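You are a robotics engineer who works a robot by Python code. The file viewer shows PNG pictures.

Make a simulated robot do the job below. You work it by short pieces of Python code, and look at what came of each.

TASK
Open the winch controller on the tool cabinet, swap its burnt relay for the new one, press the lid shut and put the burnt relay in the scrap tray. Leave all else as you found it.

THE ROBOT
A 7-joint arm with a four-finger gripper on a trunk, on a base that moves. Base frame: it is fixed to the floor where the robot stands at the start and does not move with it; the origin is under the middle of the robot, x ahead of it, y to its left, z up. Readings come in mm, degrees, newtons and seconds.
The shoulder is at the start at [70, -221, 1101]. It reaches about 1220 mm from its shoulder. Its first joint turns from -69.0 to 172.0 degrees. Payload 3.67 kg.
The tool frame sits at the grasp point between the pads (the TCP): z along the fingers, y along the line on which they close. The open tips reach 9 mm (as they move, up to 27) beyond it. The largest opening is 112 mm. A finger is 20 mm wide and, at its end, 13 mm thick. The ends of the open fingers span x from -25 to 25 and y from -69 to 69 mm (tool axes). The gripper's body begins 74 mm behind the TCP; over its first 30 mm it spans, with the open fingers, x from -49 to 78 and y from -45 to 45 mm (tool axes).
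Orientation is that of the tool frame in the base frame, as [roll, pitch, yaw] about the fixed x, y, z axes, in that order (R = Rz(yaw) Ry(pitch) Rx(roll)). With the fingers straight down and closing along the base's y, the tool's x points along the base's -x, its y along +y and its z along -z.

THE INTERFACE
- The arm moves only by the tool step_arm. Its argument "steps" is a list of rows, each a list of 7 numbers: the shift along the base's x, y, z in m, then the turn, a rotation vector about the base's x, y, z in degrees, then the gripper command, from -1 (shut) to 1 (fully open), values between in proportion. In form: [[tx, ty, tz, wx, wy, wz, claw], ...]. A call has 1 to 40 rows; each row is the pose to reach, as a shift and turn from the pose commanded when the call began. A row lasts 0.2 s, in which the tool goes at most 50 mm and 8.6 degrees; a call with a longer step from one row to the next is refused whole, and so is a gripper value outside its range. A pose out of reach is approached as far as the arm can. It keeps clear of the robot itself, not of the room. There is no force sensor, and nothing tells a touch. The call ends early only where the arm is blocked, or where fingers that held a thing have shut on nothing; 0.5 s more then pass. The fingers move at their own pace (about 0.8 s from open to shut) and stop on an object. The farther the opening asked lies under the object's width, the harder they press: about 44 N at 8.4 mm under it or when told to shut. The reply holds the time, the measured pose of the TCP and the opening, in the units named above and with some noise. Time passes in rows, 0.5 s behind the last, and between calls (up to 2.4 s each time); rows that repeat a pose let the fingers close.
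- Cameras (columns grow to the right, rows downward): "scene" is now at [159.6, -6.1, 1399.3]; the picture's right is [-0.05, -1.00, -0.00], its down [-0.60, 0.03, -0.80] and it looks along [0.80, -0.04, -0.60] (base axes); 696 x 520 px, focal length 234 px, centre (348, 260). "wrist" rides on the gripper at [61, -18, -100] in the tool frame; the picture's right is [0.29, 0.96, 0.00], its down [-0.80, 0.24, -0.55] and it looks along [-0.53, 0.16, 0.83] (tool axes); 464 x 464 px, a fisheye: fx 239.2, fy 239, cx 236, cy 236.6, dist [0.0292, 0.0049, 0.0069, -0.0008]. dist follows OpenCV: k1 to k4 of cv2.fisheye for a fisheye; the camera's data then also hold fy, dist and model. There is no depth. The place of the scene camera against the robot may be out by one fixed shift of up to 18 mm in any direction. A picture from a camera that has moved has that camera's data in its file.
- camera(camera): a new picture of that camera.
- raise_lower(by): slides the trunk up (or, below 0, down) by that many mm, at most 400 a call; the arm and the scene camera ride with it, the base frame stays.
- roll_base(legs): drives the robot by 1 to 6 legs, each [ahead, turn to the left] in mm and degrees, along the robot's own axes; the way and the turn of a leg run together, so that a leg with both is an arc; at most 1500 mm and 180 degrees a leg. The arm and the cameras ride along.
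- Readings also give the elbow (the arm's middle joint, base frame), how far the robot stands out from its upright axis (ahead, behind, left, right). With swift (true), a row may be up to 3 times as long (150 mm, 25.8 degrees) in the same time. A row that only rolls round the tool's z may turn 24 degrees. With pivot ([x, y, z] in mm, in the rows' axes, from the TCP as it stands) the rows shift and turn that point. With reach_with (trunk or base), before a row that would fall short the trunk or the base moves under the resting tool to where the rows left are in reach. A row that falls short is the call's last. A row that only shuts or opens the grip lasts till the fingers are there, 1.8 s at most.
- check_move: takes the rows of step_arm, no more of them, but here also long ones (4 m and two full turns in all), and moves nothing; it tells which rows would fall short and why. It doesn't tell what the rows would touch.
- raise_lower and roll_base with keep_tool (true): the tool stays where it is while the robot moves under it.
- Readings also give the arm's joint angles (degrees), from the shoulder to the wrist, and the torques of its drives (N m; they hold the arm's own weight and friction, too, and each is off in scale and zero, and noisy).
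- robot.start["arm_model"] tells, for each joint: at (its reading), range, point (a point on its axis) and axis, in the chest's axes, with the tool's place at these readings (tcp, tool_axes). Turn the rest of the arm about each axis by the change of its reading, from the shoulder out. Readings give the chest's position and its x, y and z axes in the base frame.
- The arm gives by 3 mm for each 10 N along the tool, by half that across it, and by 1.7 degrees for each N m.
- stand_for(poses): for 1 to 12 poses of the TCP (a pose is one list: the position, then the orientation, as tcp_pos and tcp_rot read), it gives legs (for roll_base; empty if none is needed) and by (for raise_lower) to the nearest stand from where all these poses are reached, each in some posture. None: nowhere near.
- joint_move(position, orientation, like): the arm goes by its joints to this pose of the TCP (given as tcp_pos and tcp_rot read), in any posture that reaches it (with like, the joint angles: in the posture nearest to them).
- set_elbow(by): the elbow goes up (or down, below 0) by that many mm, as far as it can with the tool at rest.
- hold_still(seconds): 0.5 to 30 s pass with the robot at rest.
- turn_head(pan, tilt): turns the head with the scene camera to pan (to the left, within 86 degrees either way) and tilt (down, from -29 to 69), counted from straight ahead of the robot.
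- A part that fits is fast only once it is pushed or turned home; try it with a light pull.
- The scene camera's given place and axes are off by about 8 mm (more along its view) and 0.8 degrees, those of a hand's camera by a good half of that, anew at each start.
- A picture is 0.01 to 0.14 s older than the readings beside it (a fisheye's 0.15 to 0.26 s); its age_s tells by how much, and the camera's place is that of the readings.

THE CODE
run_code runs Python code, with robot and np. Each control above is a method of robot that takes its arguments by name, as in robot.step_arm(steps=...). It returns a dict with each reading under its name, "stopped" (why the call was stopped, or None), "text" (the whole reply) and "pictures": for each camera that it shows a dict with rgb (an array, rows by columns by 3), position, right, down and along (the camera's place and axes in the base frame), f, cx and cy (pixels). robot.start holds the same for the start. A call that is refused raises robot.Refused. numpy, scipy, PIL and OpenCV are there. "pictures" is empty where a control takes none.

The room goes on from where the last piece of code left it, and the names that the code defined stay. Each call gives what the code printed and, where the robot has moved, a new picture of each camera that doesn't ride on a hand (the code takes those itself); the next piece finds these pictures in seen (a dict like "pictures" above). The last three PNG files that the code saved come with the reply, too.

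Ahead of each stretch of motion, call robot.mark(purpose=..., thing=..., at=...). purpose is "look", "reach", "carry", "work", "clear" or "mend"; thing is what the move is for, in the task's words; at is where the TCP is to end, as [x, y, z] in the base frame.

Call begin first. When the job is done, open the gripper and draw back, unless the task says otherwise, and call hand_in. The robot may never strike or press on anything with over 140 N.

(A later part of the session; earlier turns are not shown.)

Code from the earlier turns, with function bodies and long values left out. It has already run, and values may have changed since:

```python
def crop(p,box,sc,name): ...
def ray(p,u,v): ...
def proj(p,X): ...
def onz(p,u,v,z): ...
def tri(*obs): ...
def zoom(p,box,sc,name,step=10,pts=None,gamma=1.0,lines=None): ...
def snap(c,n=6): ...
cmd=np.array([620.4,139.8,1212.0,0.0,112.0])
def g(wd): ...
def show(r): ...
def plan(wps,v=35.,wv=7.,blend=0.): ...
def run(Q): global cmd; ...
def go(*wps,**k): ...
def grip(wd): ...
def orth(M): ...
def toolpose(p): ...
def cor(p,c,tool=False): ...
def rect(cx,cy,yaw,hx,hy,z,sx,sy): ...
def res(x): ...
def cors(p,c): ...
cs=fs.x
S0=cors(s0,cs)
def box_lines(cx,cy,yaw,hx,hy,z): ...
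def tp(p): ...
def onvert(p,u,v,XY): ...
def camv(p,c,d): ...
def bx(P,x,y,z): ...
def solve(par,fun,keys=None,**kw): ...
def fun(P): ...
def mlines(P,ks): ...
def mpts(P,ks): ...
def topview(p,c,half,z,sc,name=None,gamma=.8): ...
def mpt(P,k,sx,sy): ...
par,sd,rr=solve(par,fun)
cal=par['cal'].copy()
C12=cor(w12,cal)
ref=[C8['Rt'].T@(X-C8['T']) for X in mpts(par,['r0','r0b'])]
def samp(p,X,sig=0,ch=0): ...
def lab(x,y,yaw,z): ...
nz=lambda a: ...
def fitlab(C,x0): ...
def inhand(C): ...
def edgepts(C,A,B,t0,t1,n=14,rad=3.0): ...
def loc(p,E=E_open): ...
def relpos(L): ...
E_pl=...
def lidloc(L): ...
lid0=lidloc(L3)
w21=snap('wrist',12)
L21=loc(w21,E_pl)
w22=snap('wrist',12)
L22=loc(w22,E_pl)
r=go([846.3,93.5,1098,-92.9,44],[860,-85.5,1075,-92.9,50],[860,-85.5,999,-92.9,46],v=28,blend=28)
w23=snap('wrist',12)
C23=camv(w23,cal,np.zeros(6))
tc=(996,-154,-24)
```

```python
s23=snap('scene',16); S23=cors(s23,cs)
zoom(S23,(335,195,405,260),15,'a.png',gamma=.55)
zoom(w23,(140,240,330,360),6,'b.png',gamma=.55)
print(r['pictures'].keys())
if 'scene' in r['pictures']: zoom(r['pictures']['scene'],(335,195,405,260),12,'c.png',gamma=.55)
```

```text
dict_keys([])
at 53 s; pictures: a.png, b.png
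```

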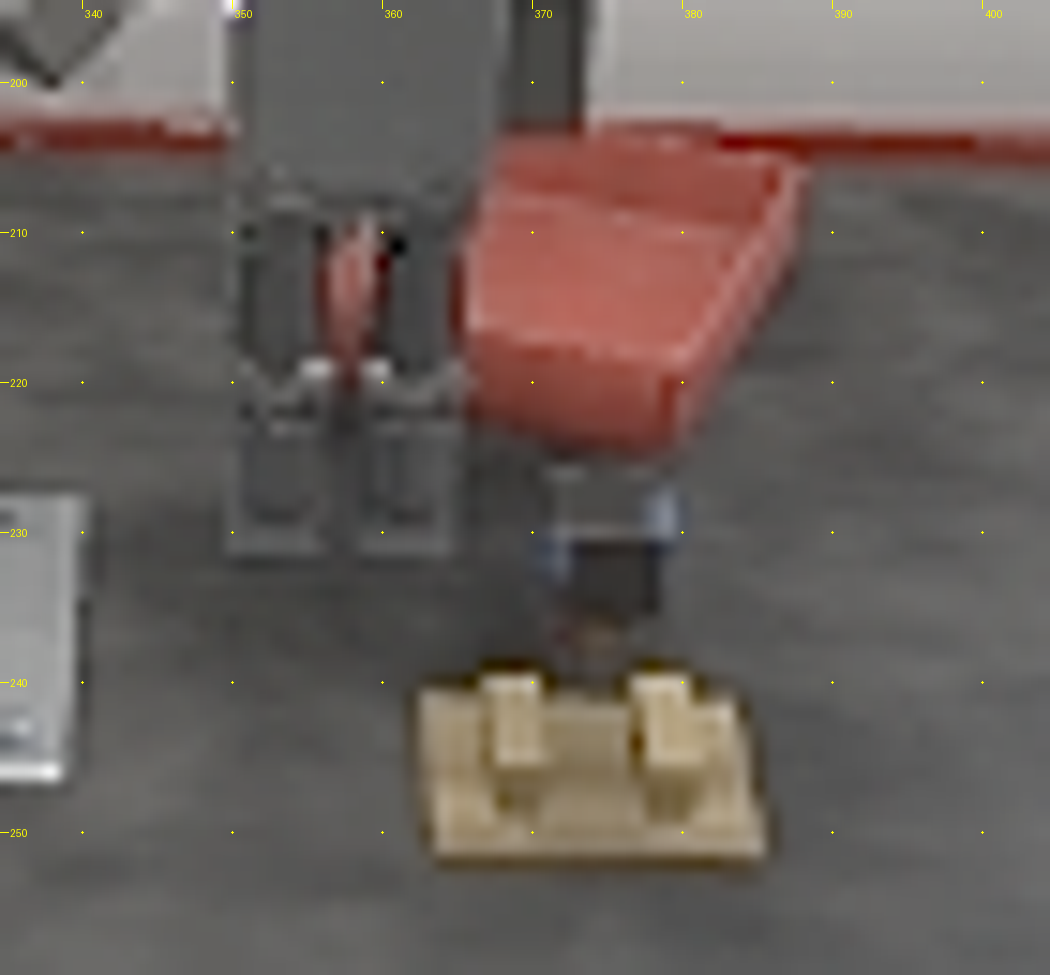

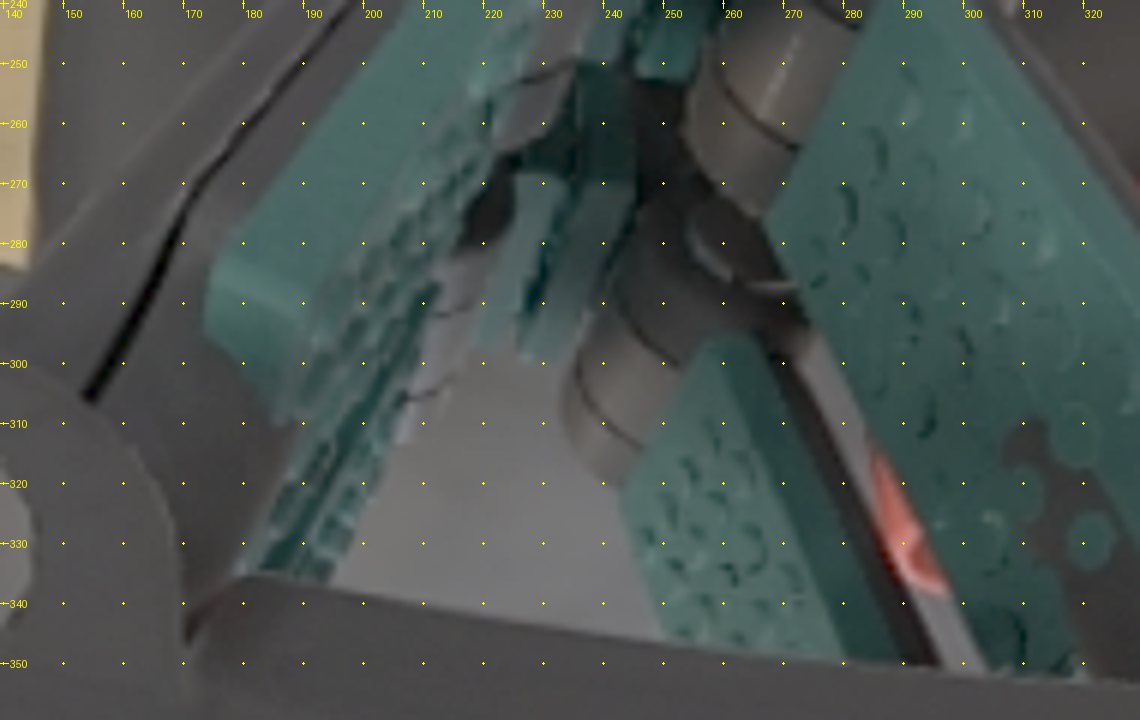

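```python
print(onz(S23,375.5,228,984),onz(S23,375.5,228,992),onz(S0,375.5,228,984))
X=onz(S0,375.5,228,988)
robot.mark(purpose='mend',thing='burnt relay',at=[X[0],X[1],1040])
r=go([860,-85.5,1045,-92.9,30],[X[0],X[1],1040,-92.9,60],v=16,blend=20)
w24=snap('wrist',12); tp(w24); C24=camv(w24,cal,np.zeros(6)); s24=snap('scene',12)
zoom(C24,(60,0,464,360),3,'a.png',step=20,gamma=.6,lines=box_lines(*tc,60,48,984),pts=mpts(par,['p']))
zoom(C24,(185,135,305,260),8,'b.png',gamma=.5)
zoom(s24,(335,195,405,260),13,'c.png',gamma=.55)
```

```text
[ 851.53 -146.24  984.  ] [ 838.03 -143.73  992.  ] [ 850.92 -146.03  984.  ]
{'stopped': None, 't': 54.8, 'tcp_pos': [843.3, -144.0, 1037.6], 'tcp_rot': [-179.8, -0.3, 87.1], 'width': 60.4, 'joint angles': [141.0, 1.7, 10.7, 83.8, -9.1, -58.2, 105.1], 'joint torques': [49.45, 1.64, 2.22, -14.47, -0.17, 0.1, -0.2], 'chest position': [-0.0, 0.1, 1100.2]}
cmd [ 844.17 -144.77 1040.    -92.9    60.  ]
tool [ 844.47 -142.9  1036.65] [ -0.07   0.31 -92.93]
at 55 s; pictures: scene, a.png, b.png, c.png
```

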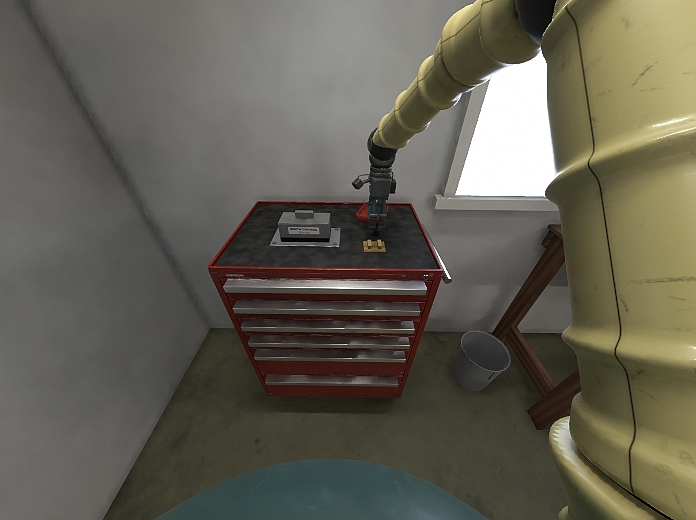

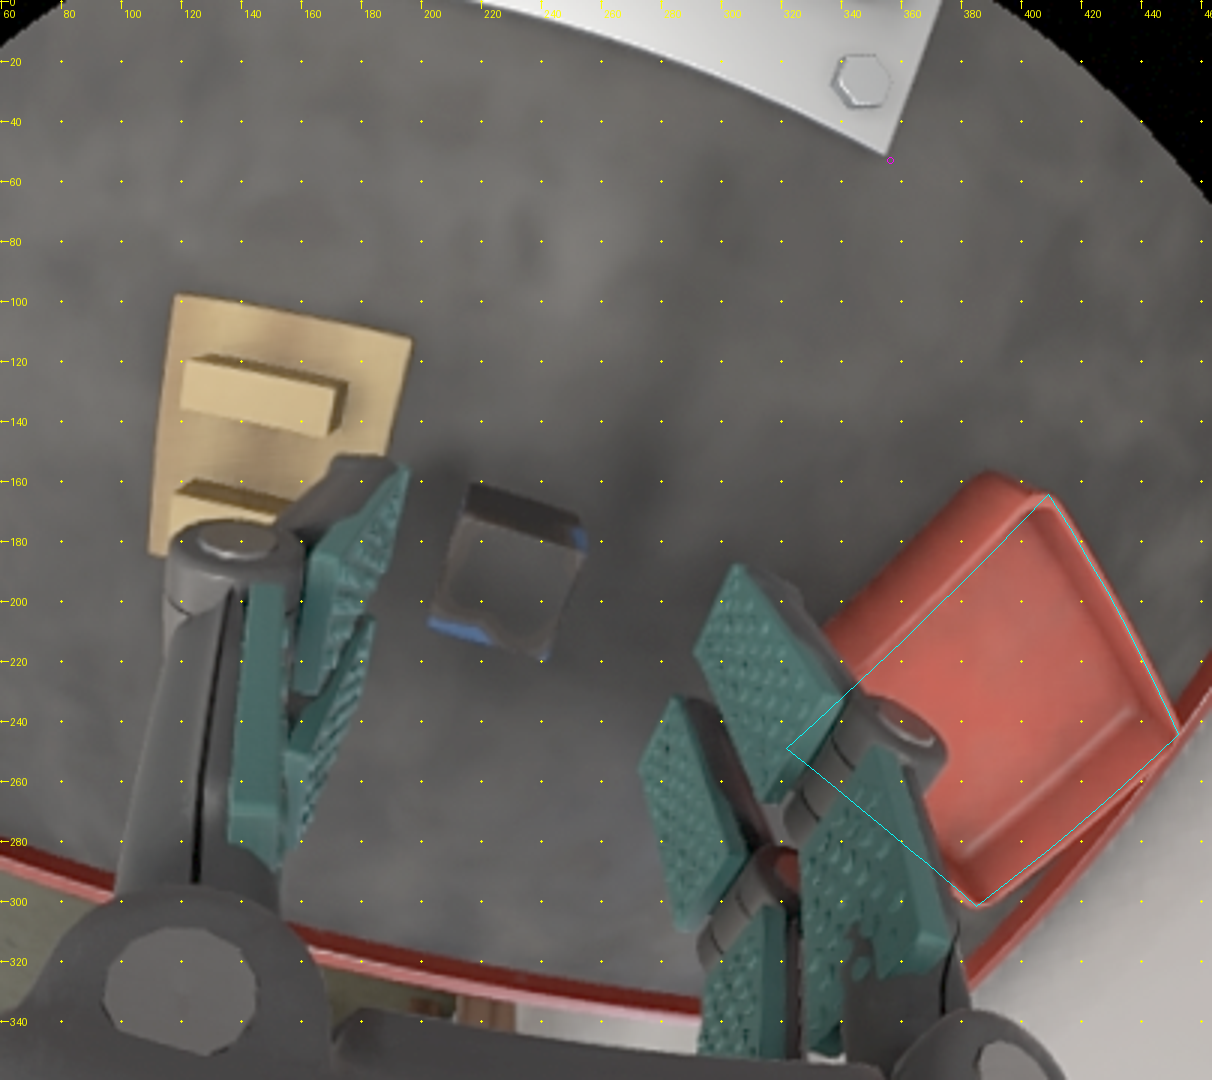

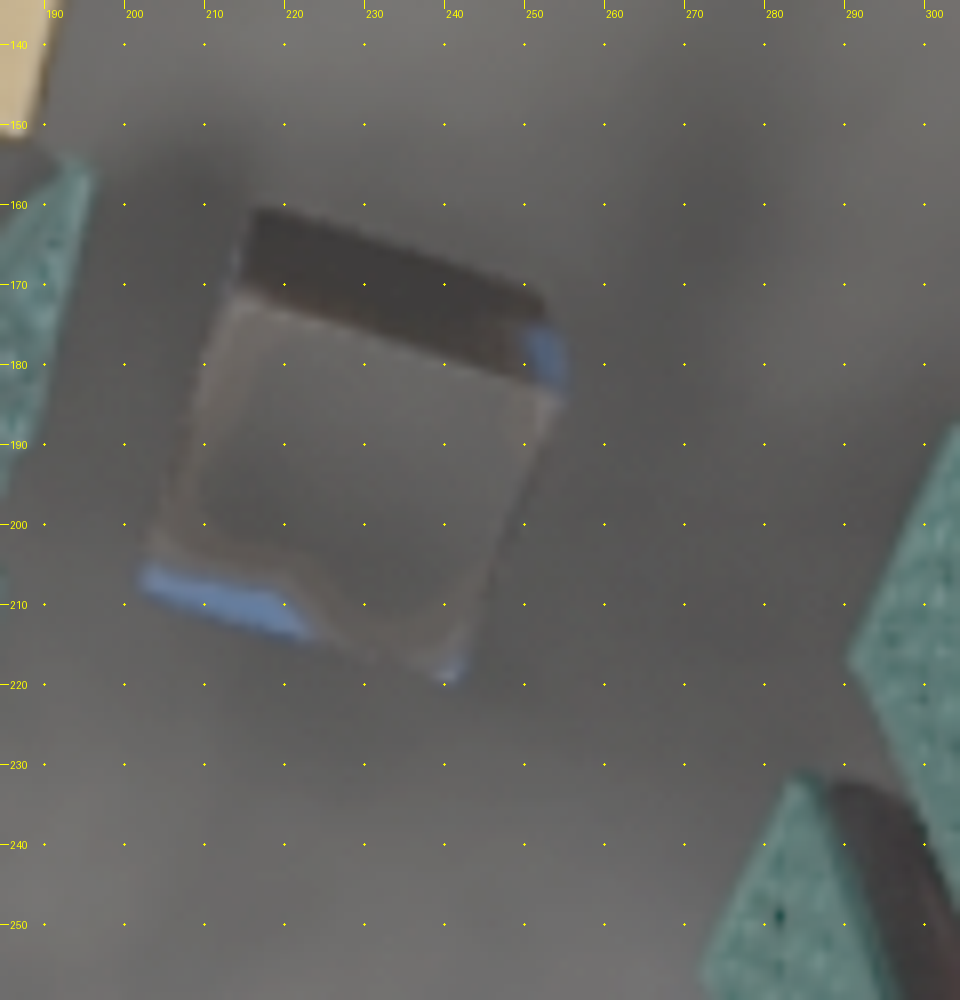

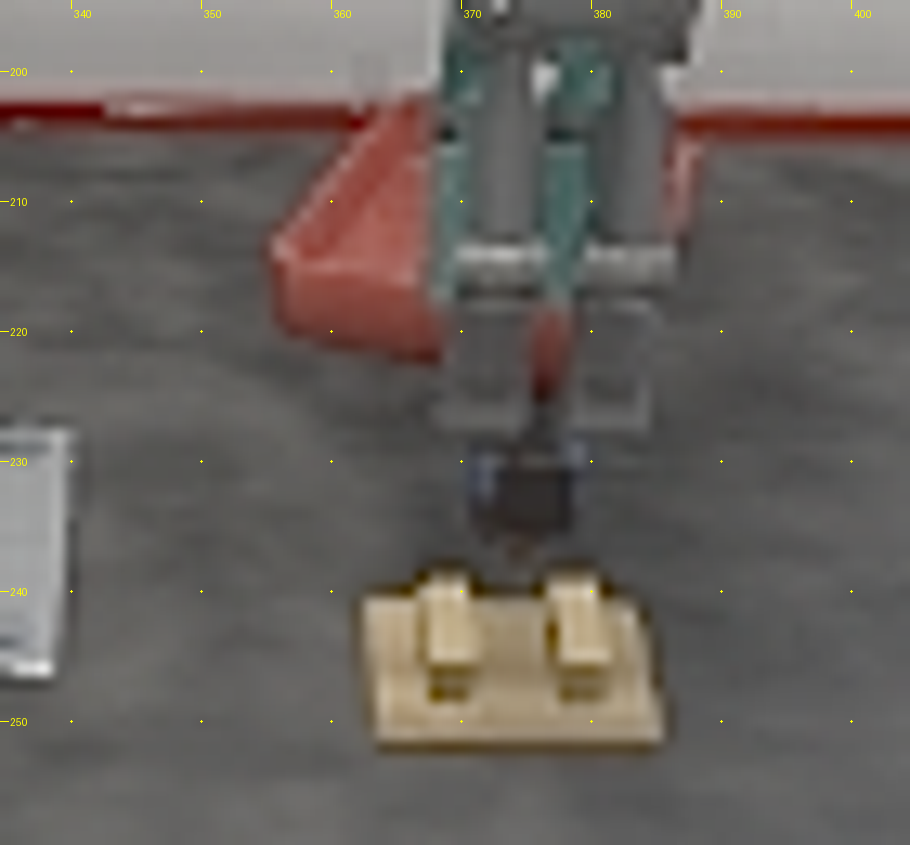

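```python
pp=np.array([onz(C24,u,v,992.3) for u,v in((213.2,170.3),(255.5,183.5),(241.7,220.5),(201.3,208.5))]); c=pp.mean(0)
d=(pp[1]-pp[0])+(pp[2]-pp[3]); yaw=np.degrees(np.arctan2(d[1],d[0])); print(pp,c,yaw,np.linalg.norm(d)/2)
robot.mark(purpose='mend',thing='burnt relay',at=[c[0],c[1],999.5])
r=go([c[0],c[1]-1,1025,yaw-90,50],[c[0],c[1]-1,999.5,yaw-90,42],v=14,blend=6)
w25=snap('wrist',8); tp(w25)
zoom(cor(w25,cal,True),(130,120,350,320),4.5,'a.png',gamma=.55,pts=ref,step=20)
```

```text
[[ 825.47 -129.37  992.3 ]
 [ 852.81 -131.61  992.3 ]
 [ 851.09 -159.39  992.3 ]
 [ 822.96 -156.83  992.3 ]] [ 838.08 -144.3   992.3 ] -4.948436900402776 27.83806710572192
{'stopped': None, 't': 56.4, 'tcp_pos': [837.9, -145.0, 999.5], 'tcp_rot': [-179.7, 0.2, 85.2], 'width': 40.7, 'joint angles': [139.4, 0.7, 9.5, 85.9, -8.5, -54.5, 106.6], 'joint torques': [49.44, 2.94, 1.94, -14.04, -0.25, 0.0, -0.16], 'chest position': [-0.1, 0.1, 1100.3]}
cmd [ 838.08 -145.3   999.5   -94.95   42.  ]
tool [ 839.71 -144.24  998.5 ] [ -0.27  -0.26 -94.83]
at 56 s; pictures: scene, a.png
```

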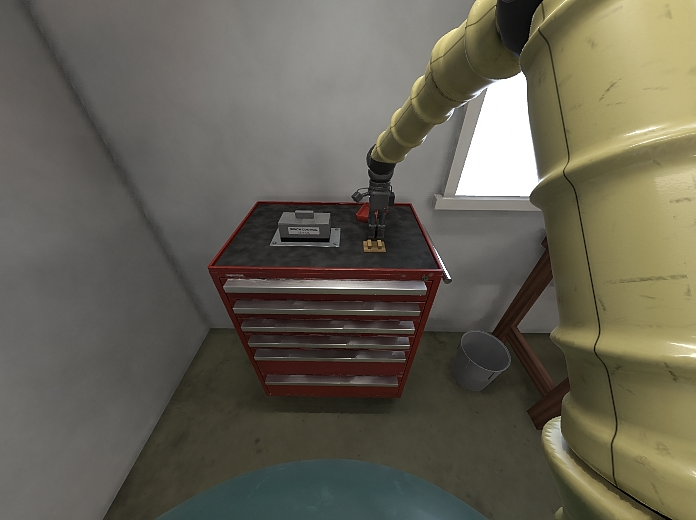

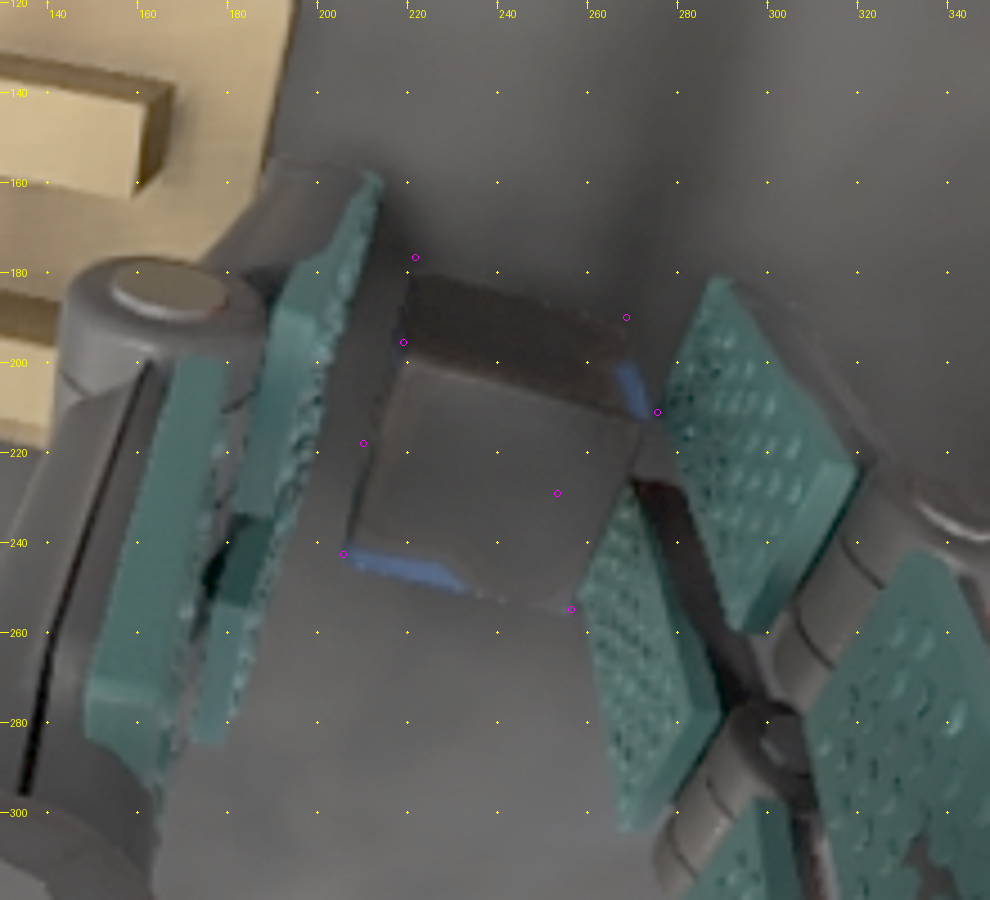

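```python
r=grip(16)
if 25<r['width']<31:
    robot.mark(purpose='carry',thing='burnt relay',at=[993,-153,1003])
    Q=plan([[cmd[0],cmd[1],1056,cmd[3],16],[993,-153,1056,-114,16],[993,-153,1009,-114,16]],v=26,blend=25)
    r=run(np.vstack([Q,[993,-153,1005,-114,16],[993,-153,1003,-114,16]]))
w26=snap('wrist',8); tp(w26); C26=camv(w26,cal,np.zeros(6))
zoom(C26,(30,0,464,360),2.8,'a.png',step=20,gamma=.7,lines=box_lines(*tc,60,48,984))
```

```text
{'stopped': None, 't': 57.0, 'tcp_pos': [838.2, -145.4, 999.1], 'tcp_rot': [-179.7, 0.2, 85.2], 'width': 27.8, 'joint angles': [139.4, 0.7, 9.5, 85.8, -8.5, -54.6, 106.5], 'joint torques': [49.08, 3.0, 1.88, -13.63, -0.26, 0.1, -0.11], 'chest position': [-0.1, 0.1, 1100.3]}
cmd [ 838.08 -145.3   999.5   -94.95   16.  ]
{'stopped': None, 't': 59.9, 'tcp_pos': [992.3, -152.4, 1003.3], 'tcp_rot': [-179.6, 0.0, 66.0], 'width': 27.8, 'joint angles': [122.1, -2.3, 5.2, 51.1, -3.3, -71.3, 119.8], 'joint torques': [60.5, 2.25, 0.45, -16.21, -0.11, 0.04, -0.15], 'chest position': [-0.1, 0.1, 1100.7]}
cmd [ 993. -153. 1003. -114.   16.]
tool [ 991.34 -152.47 1002.26] [  -0.27    0.06 -113.96]
at 60 s; pictures: scene, a.png
```

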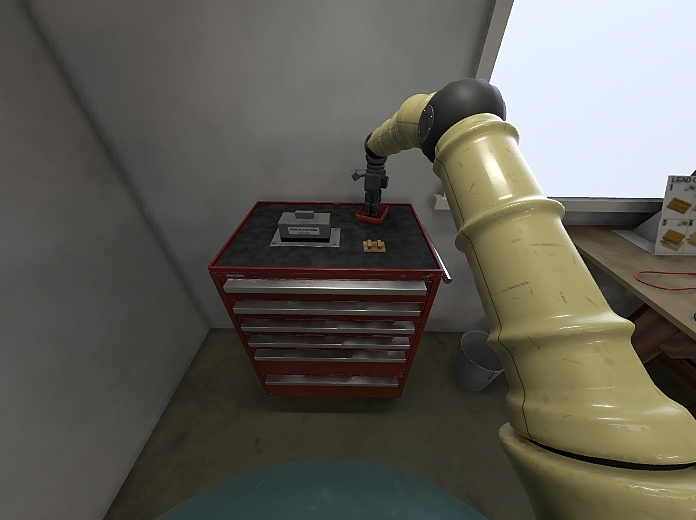

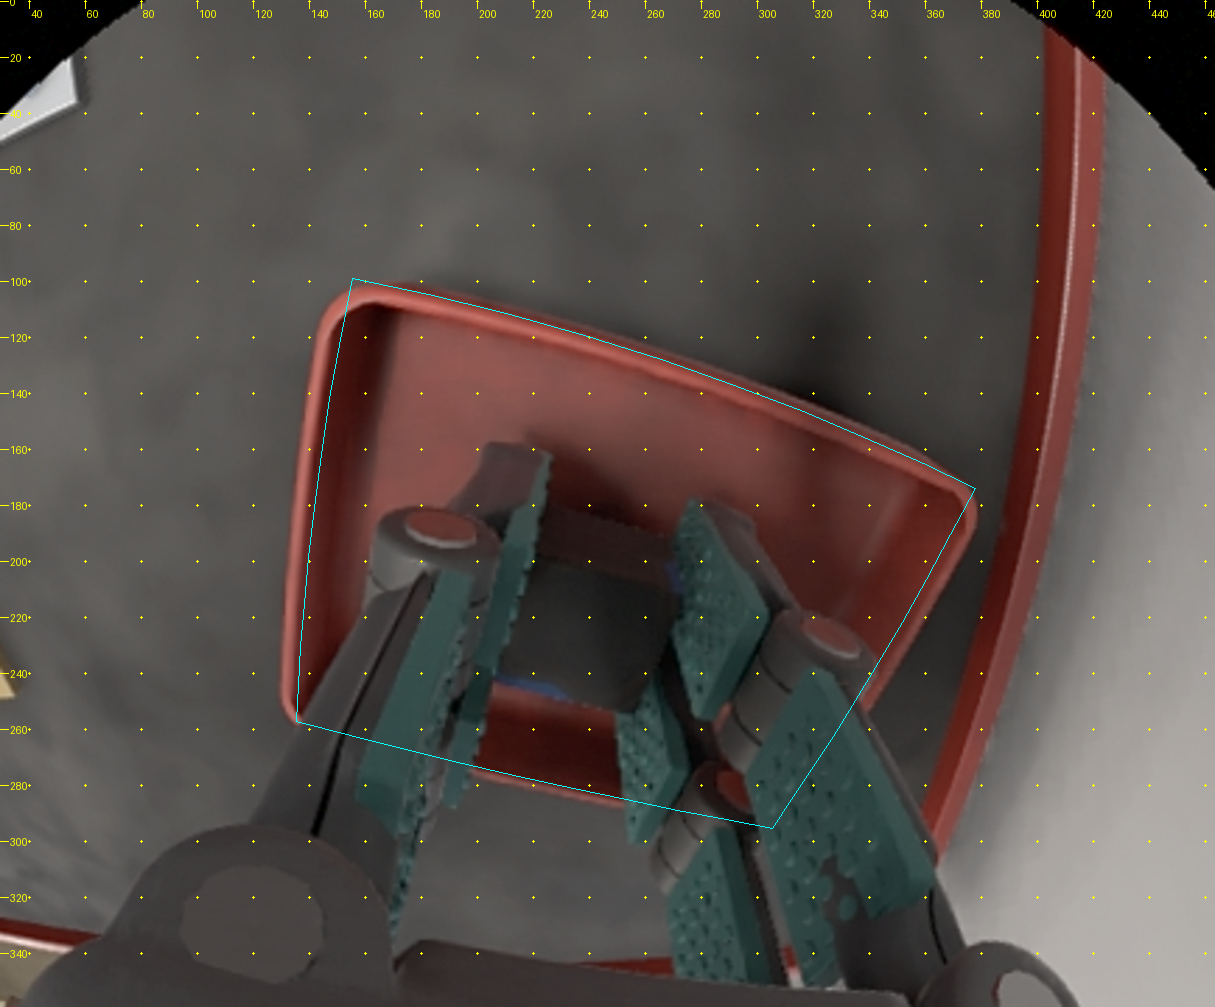

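```python
robot.mark(purpose='clear',thing='burnt relay',at=[870,-130,1170])
grip(46)
r=go([993,-153,1065,-114,46],[870,-130,1170,-114,112],v=28,blend=22)
w27=snap('wrist',10); C27=camv(w27,cal,np.zeros(6)); s27=snap('scene',12)
zoom(C27,(0,0,464,360),2.8,'a.png',step=40,gamma=.7,pts=mpts(par,['p','l']))
zoom(s27,(260,190,410,270),9,'b.png',gamma=.7)
```

```text
{'stopped': None, 't': 60.4, 'tcp_pos': [993.4, -153.0, 1003.5], 'tcp_rot': [-179.6, 0.0, 66.0], 'width': 46.0, 'joint angles': [122.1, -2.2, 5.2, 51.0, -3.3, -71.4, 119.8], 'joint torques': [60.49, 2.82, 0.29, -15.49, -0.29, 0.1, -0.15], 'chest position': [-0.0, 0.1, 1100.7]}
cmd [ 993. -153. 1003. -114.   46.]
{'stopped': None, 't': 62.7, 'tcp_pos': [869.1, -133.7, 1168.8], 'tcp_rot': [-179.9, -0.1, 66.0], 'width': 112.0, 'joint angles': [144.0, -2.3, 7.3, 71.7, -2.4, -72.4, 122.0], 'joint torques': [48.45, 3.59, 0.41, -16.05, -0.13, 0.01, -0.16], 'chest position': [0.0, 0.1, 1101.5]}
cmd [ 870. -130. 1170. -114.  112.]
at 63 s; pictures: scene, a.png, b.png
```

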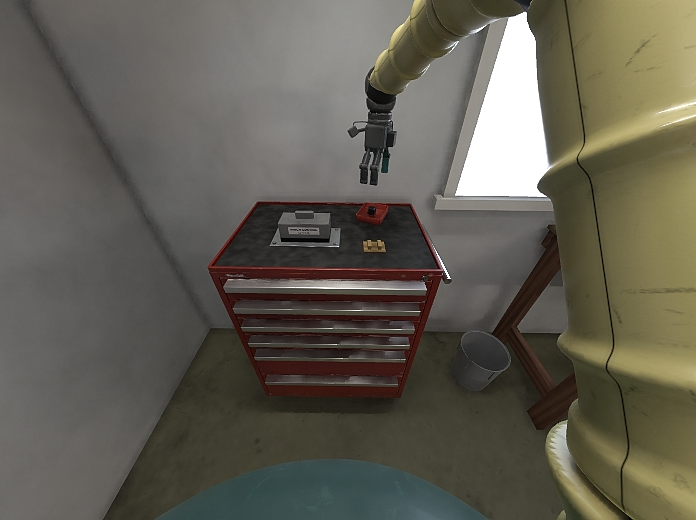

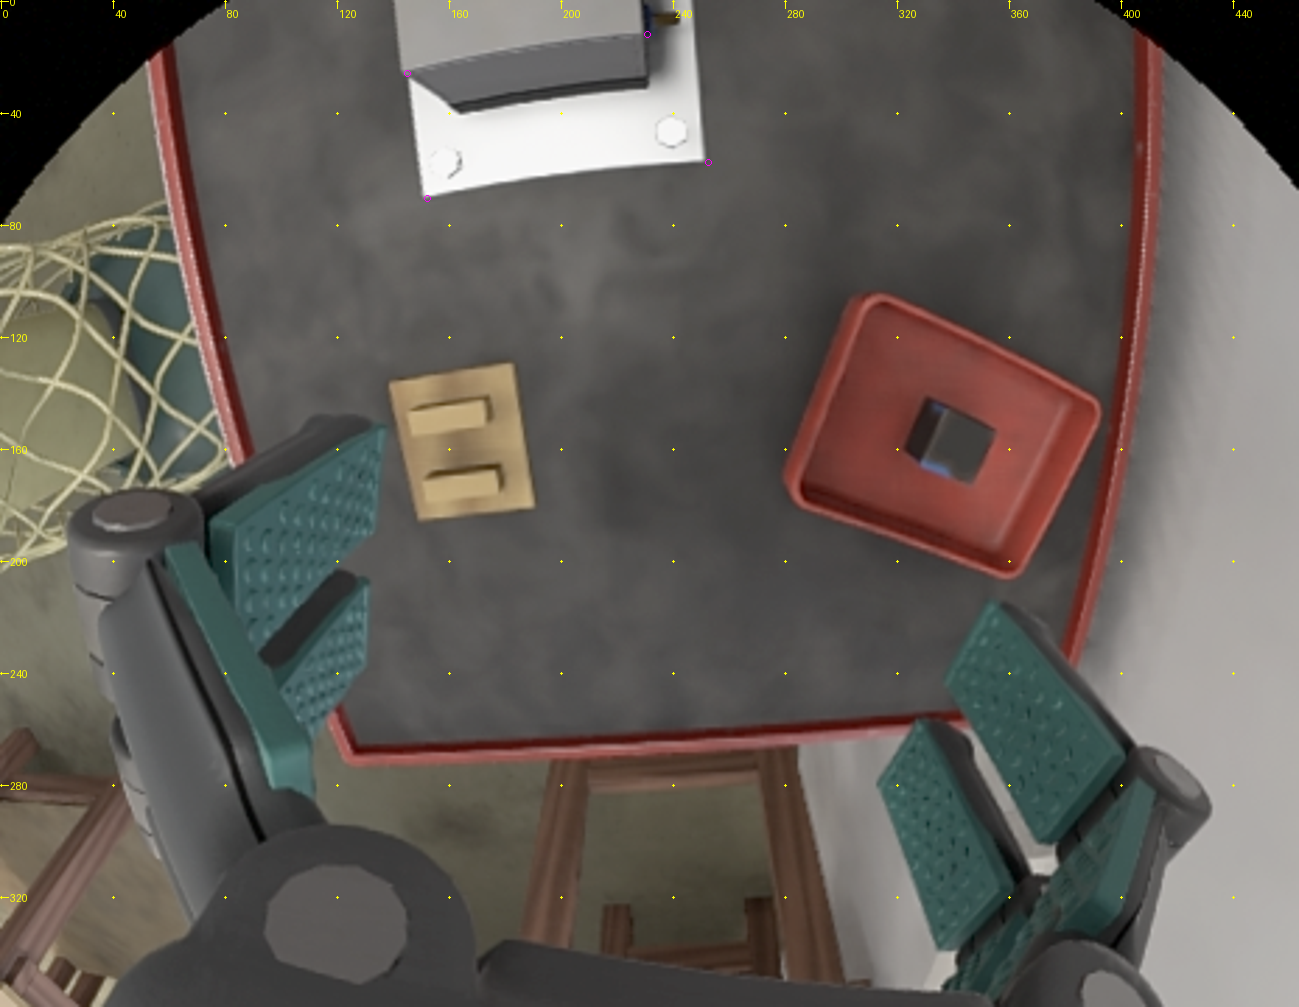

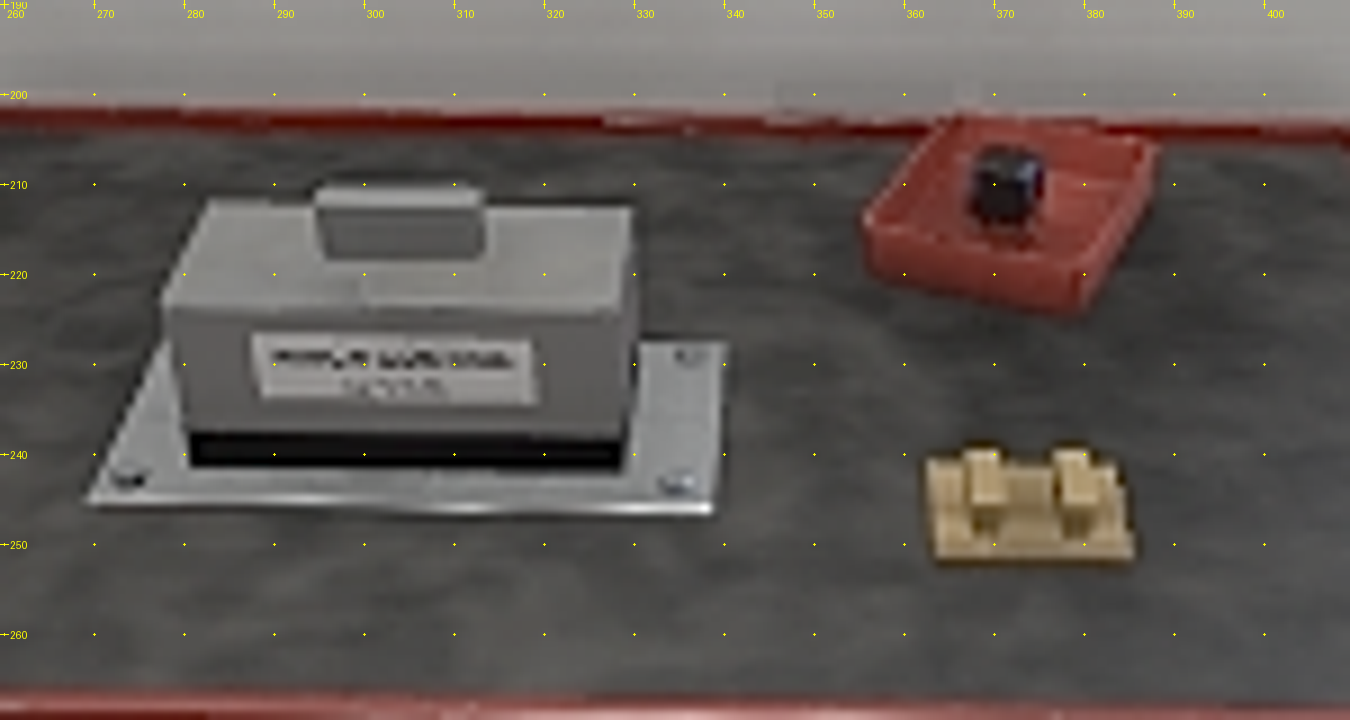

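Request:
hand_in()

```text
Handed in.
```

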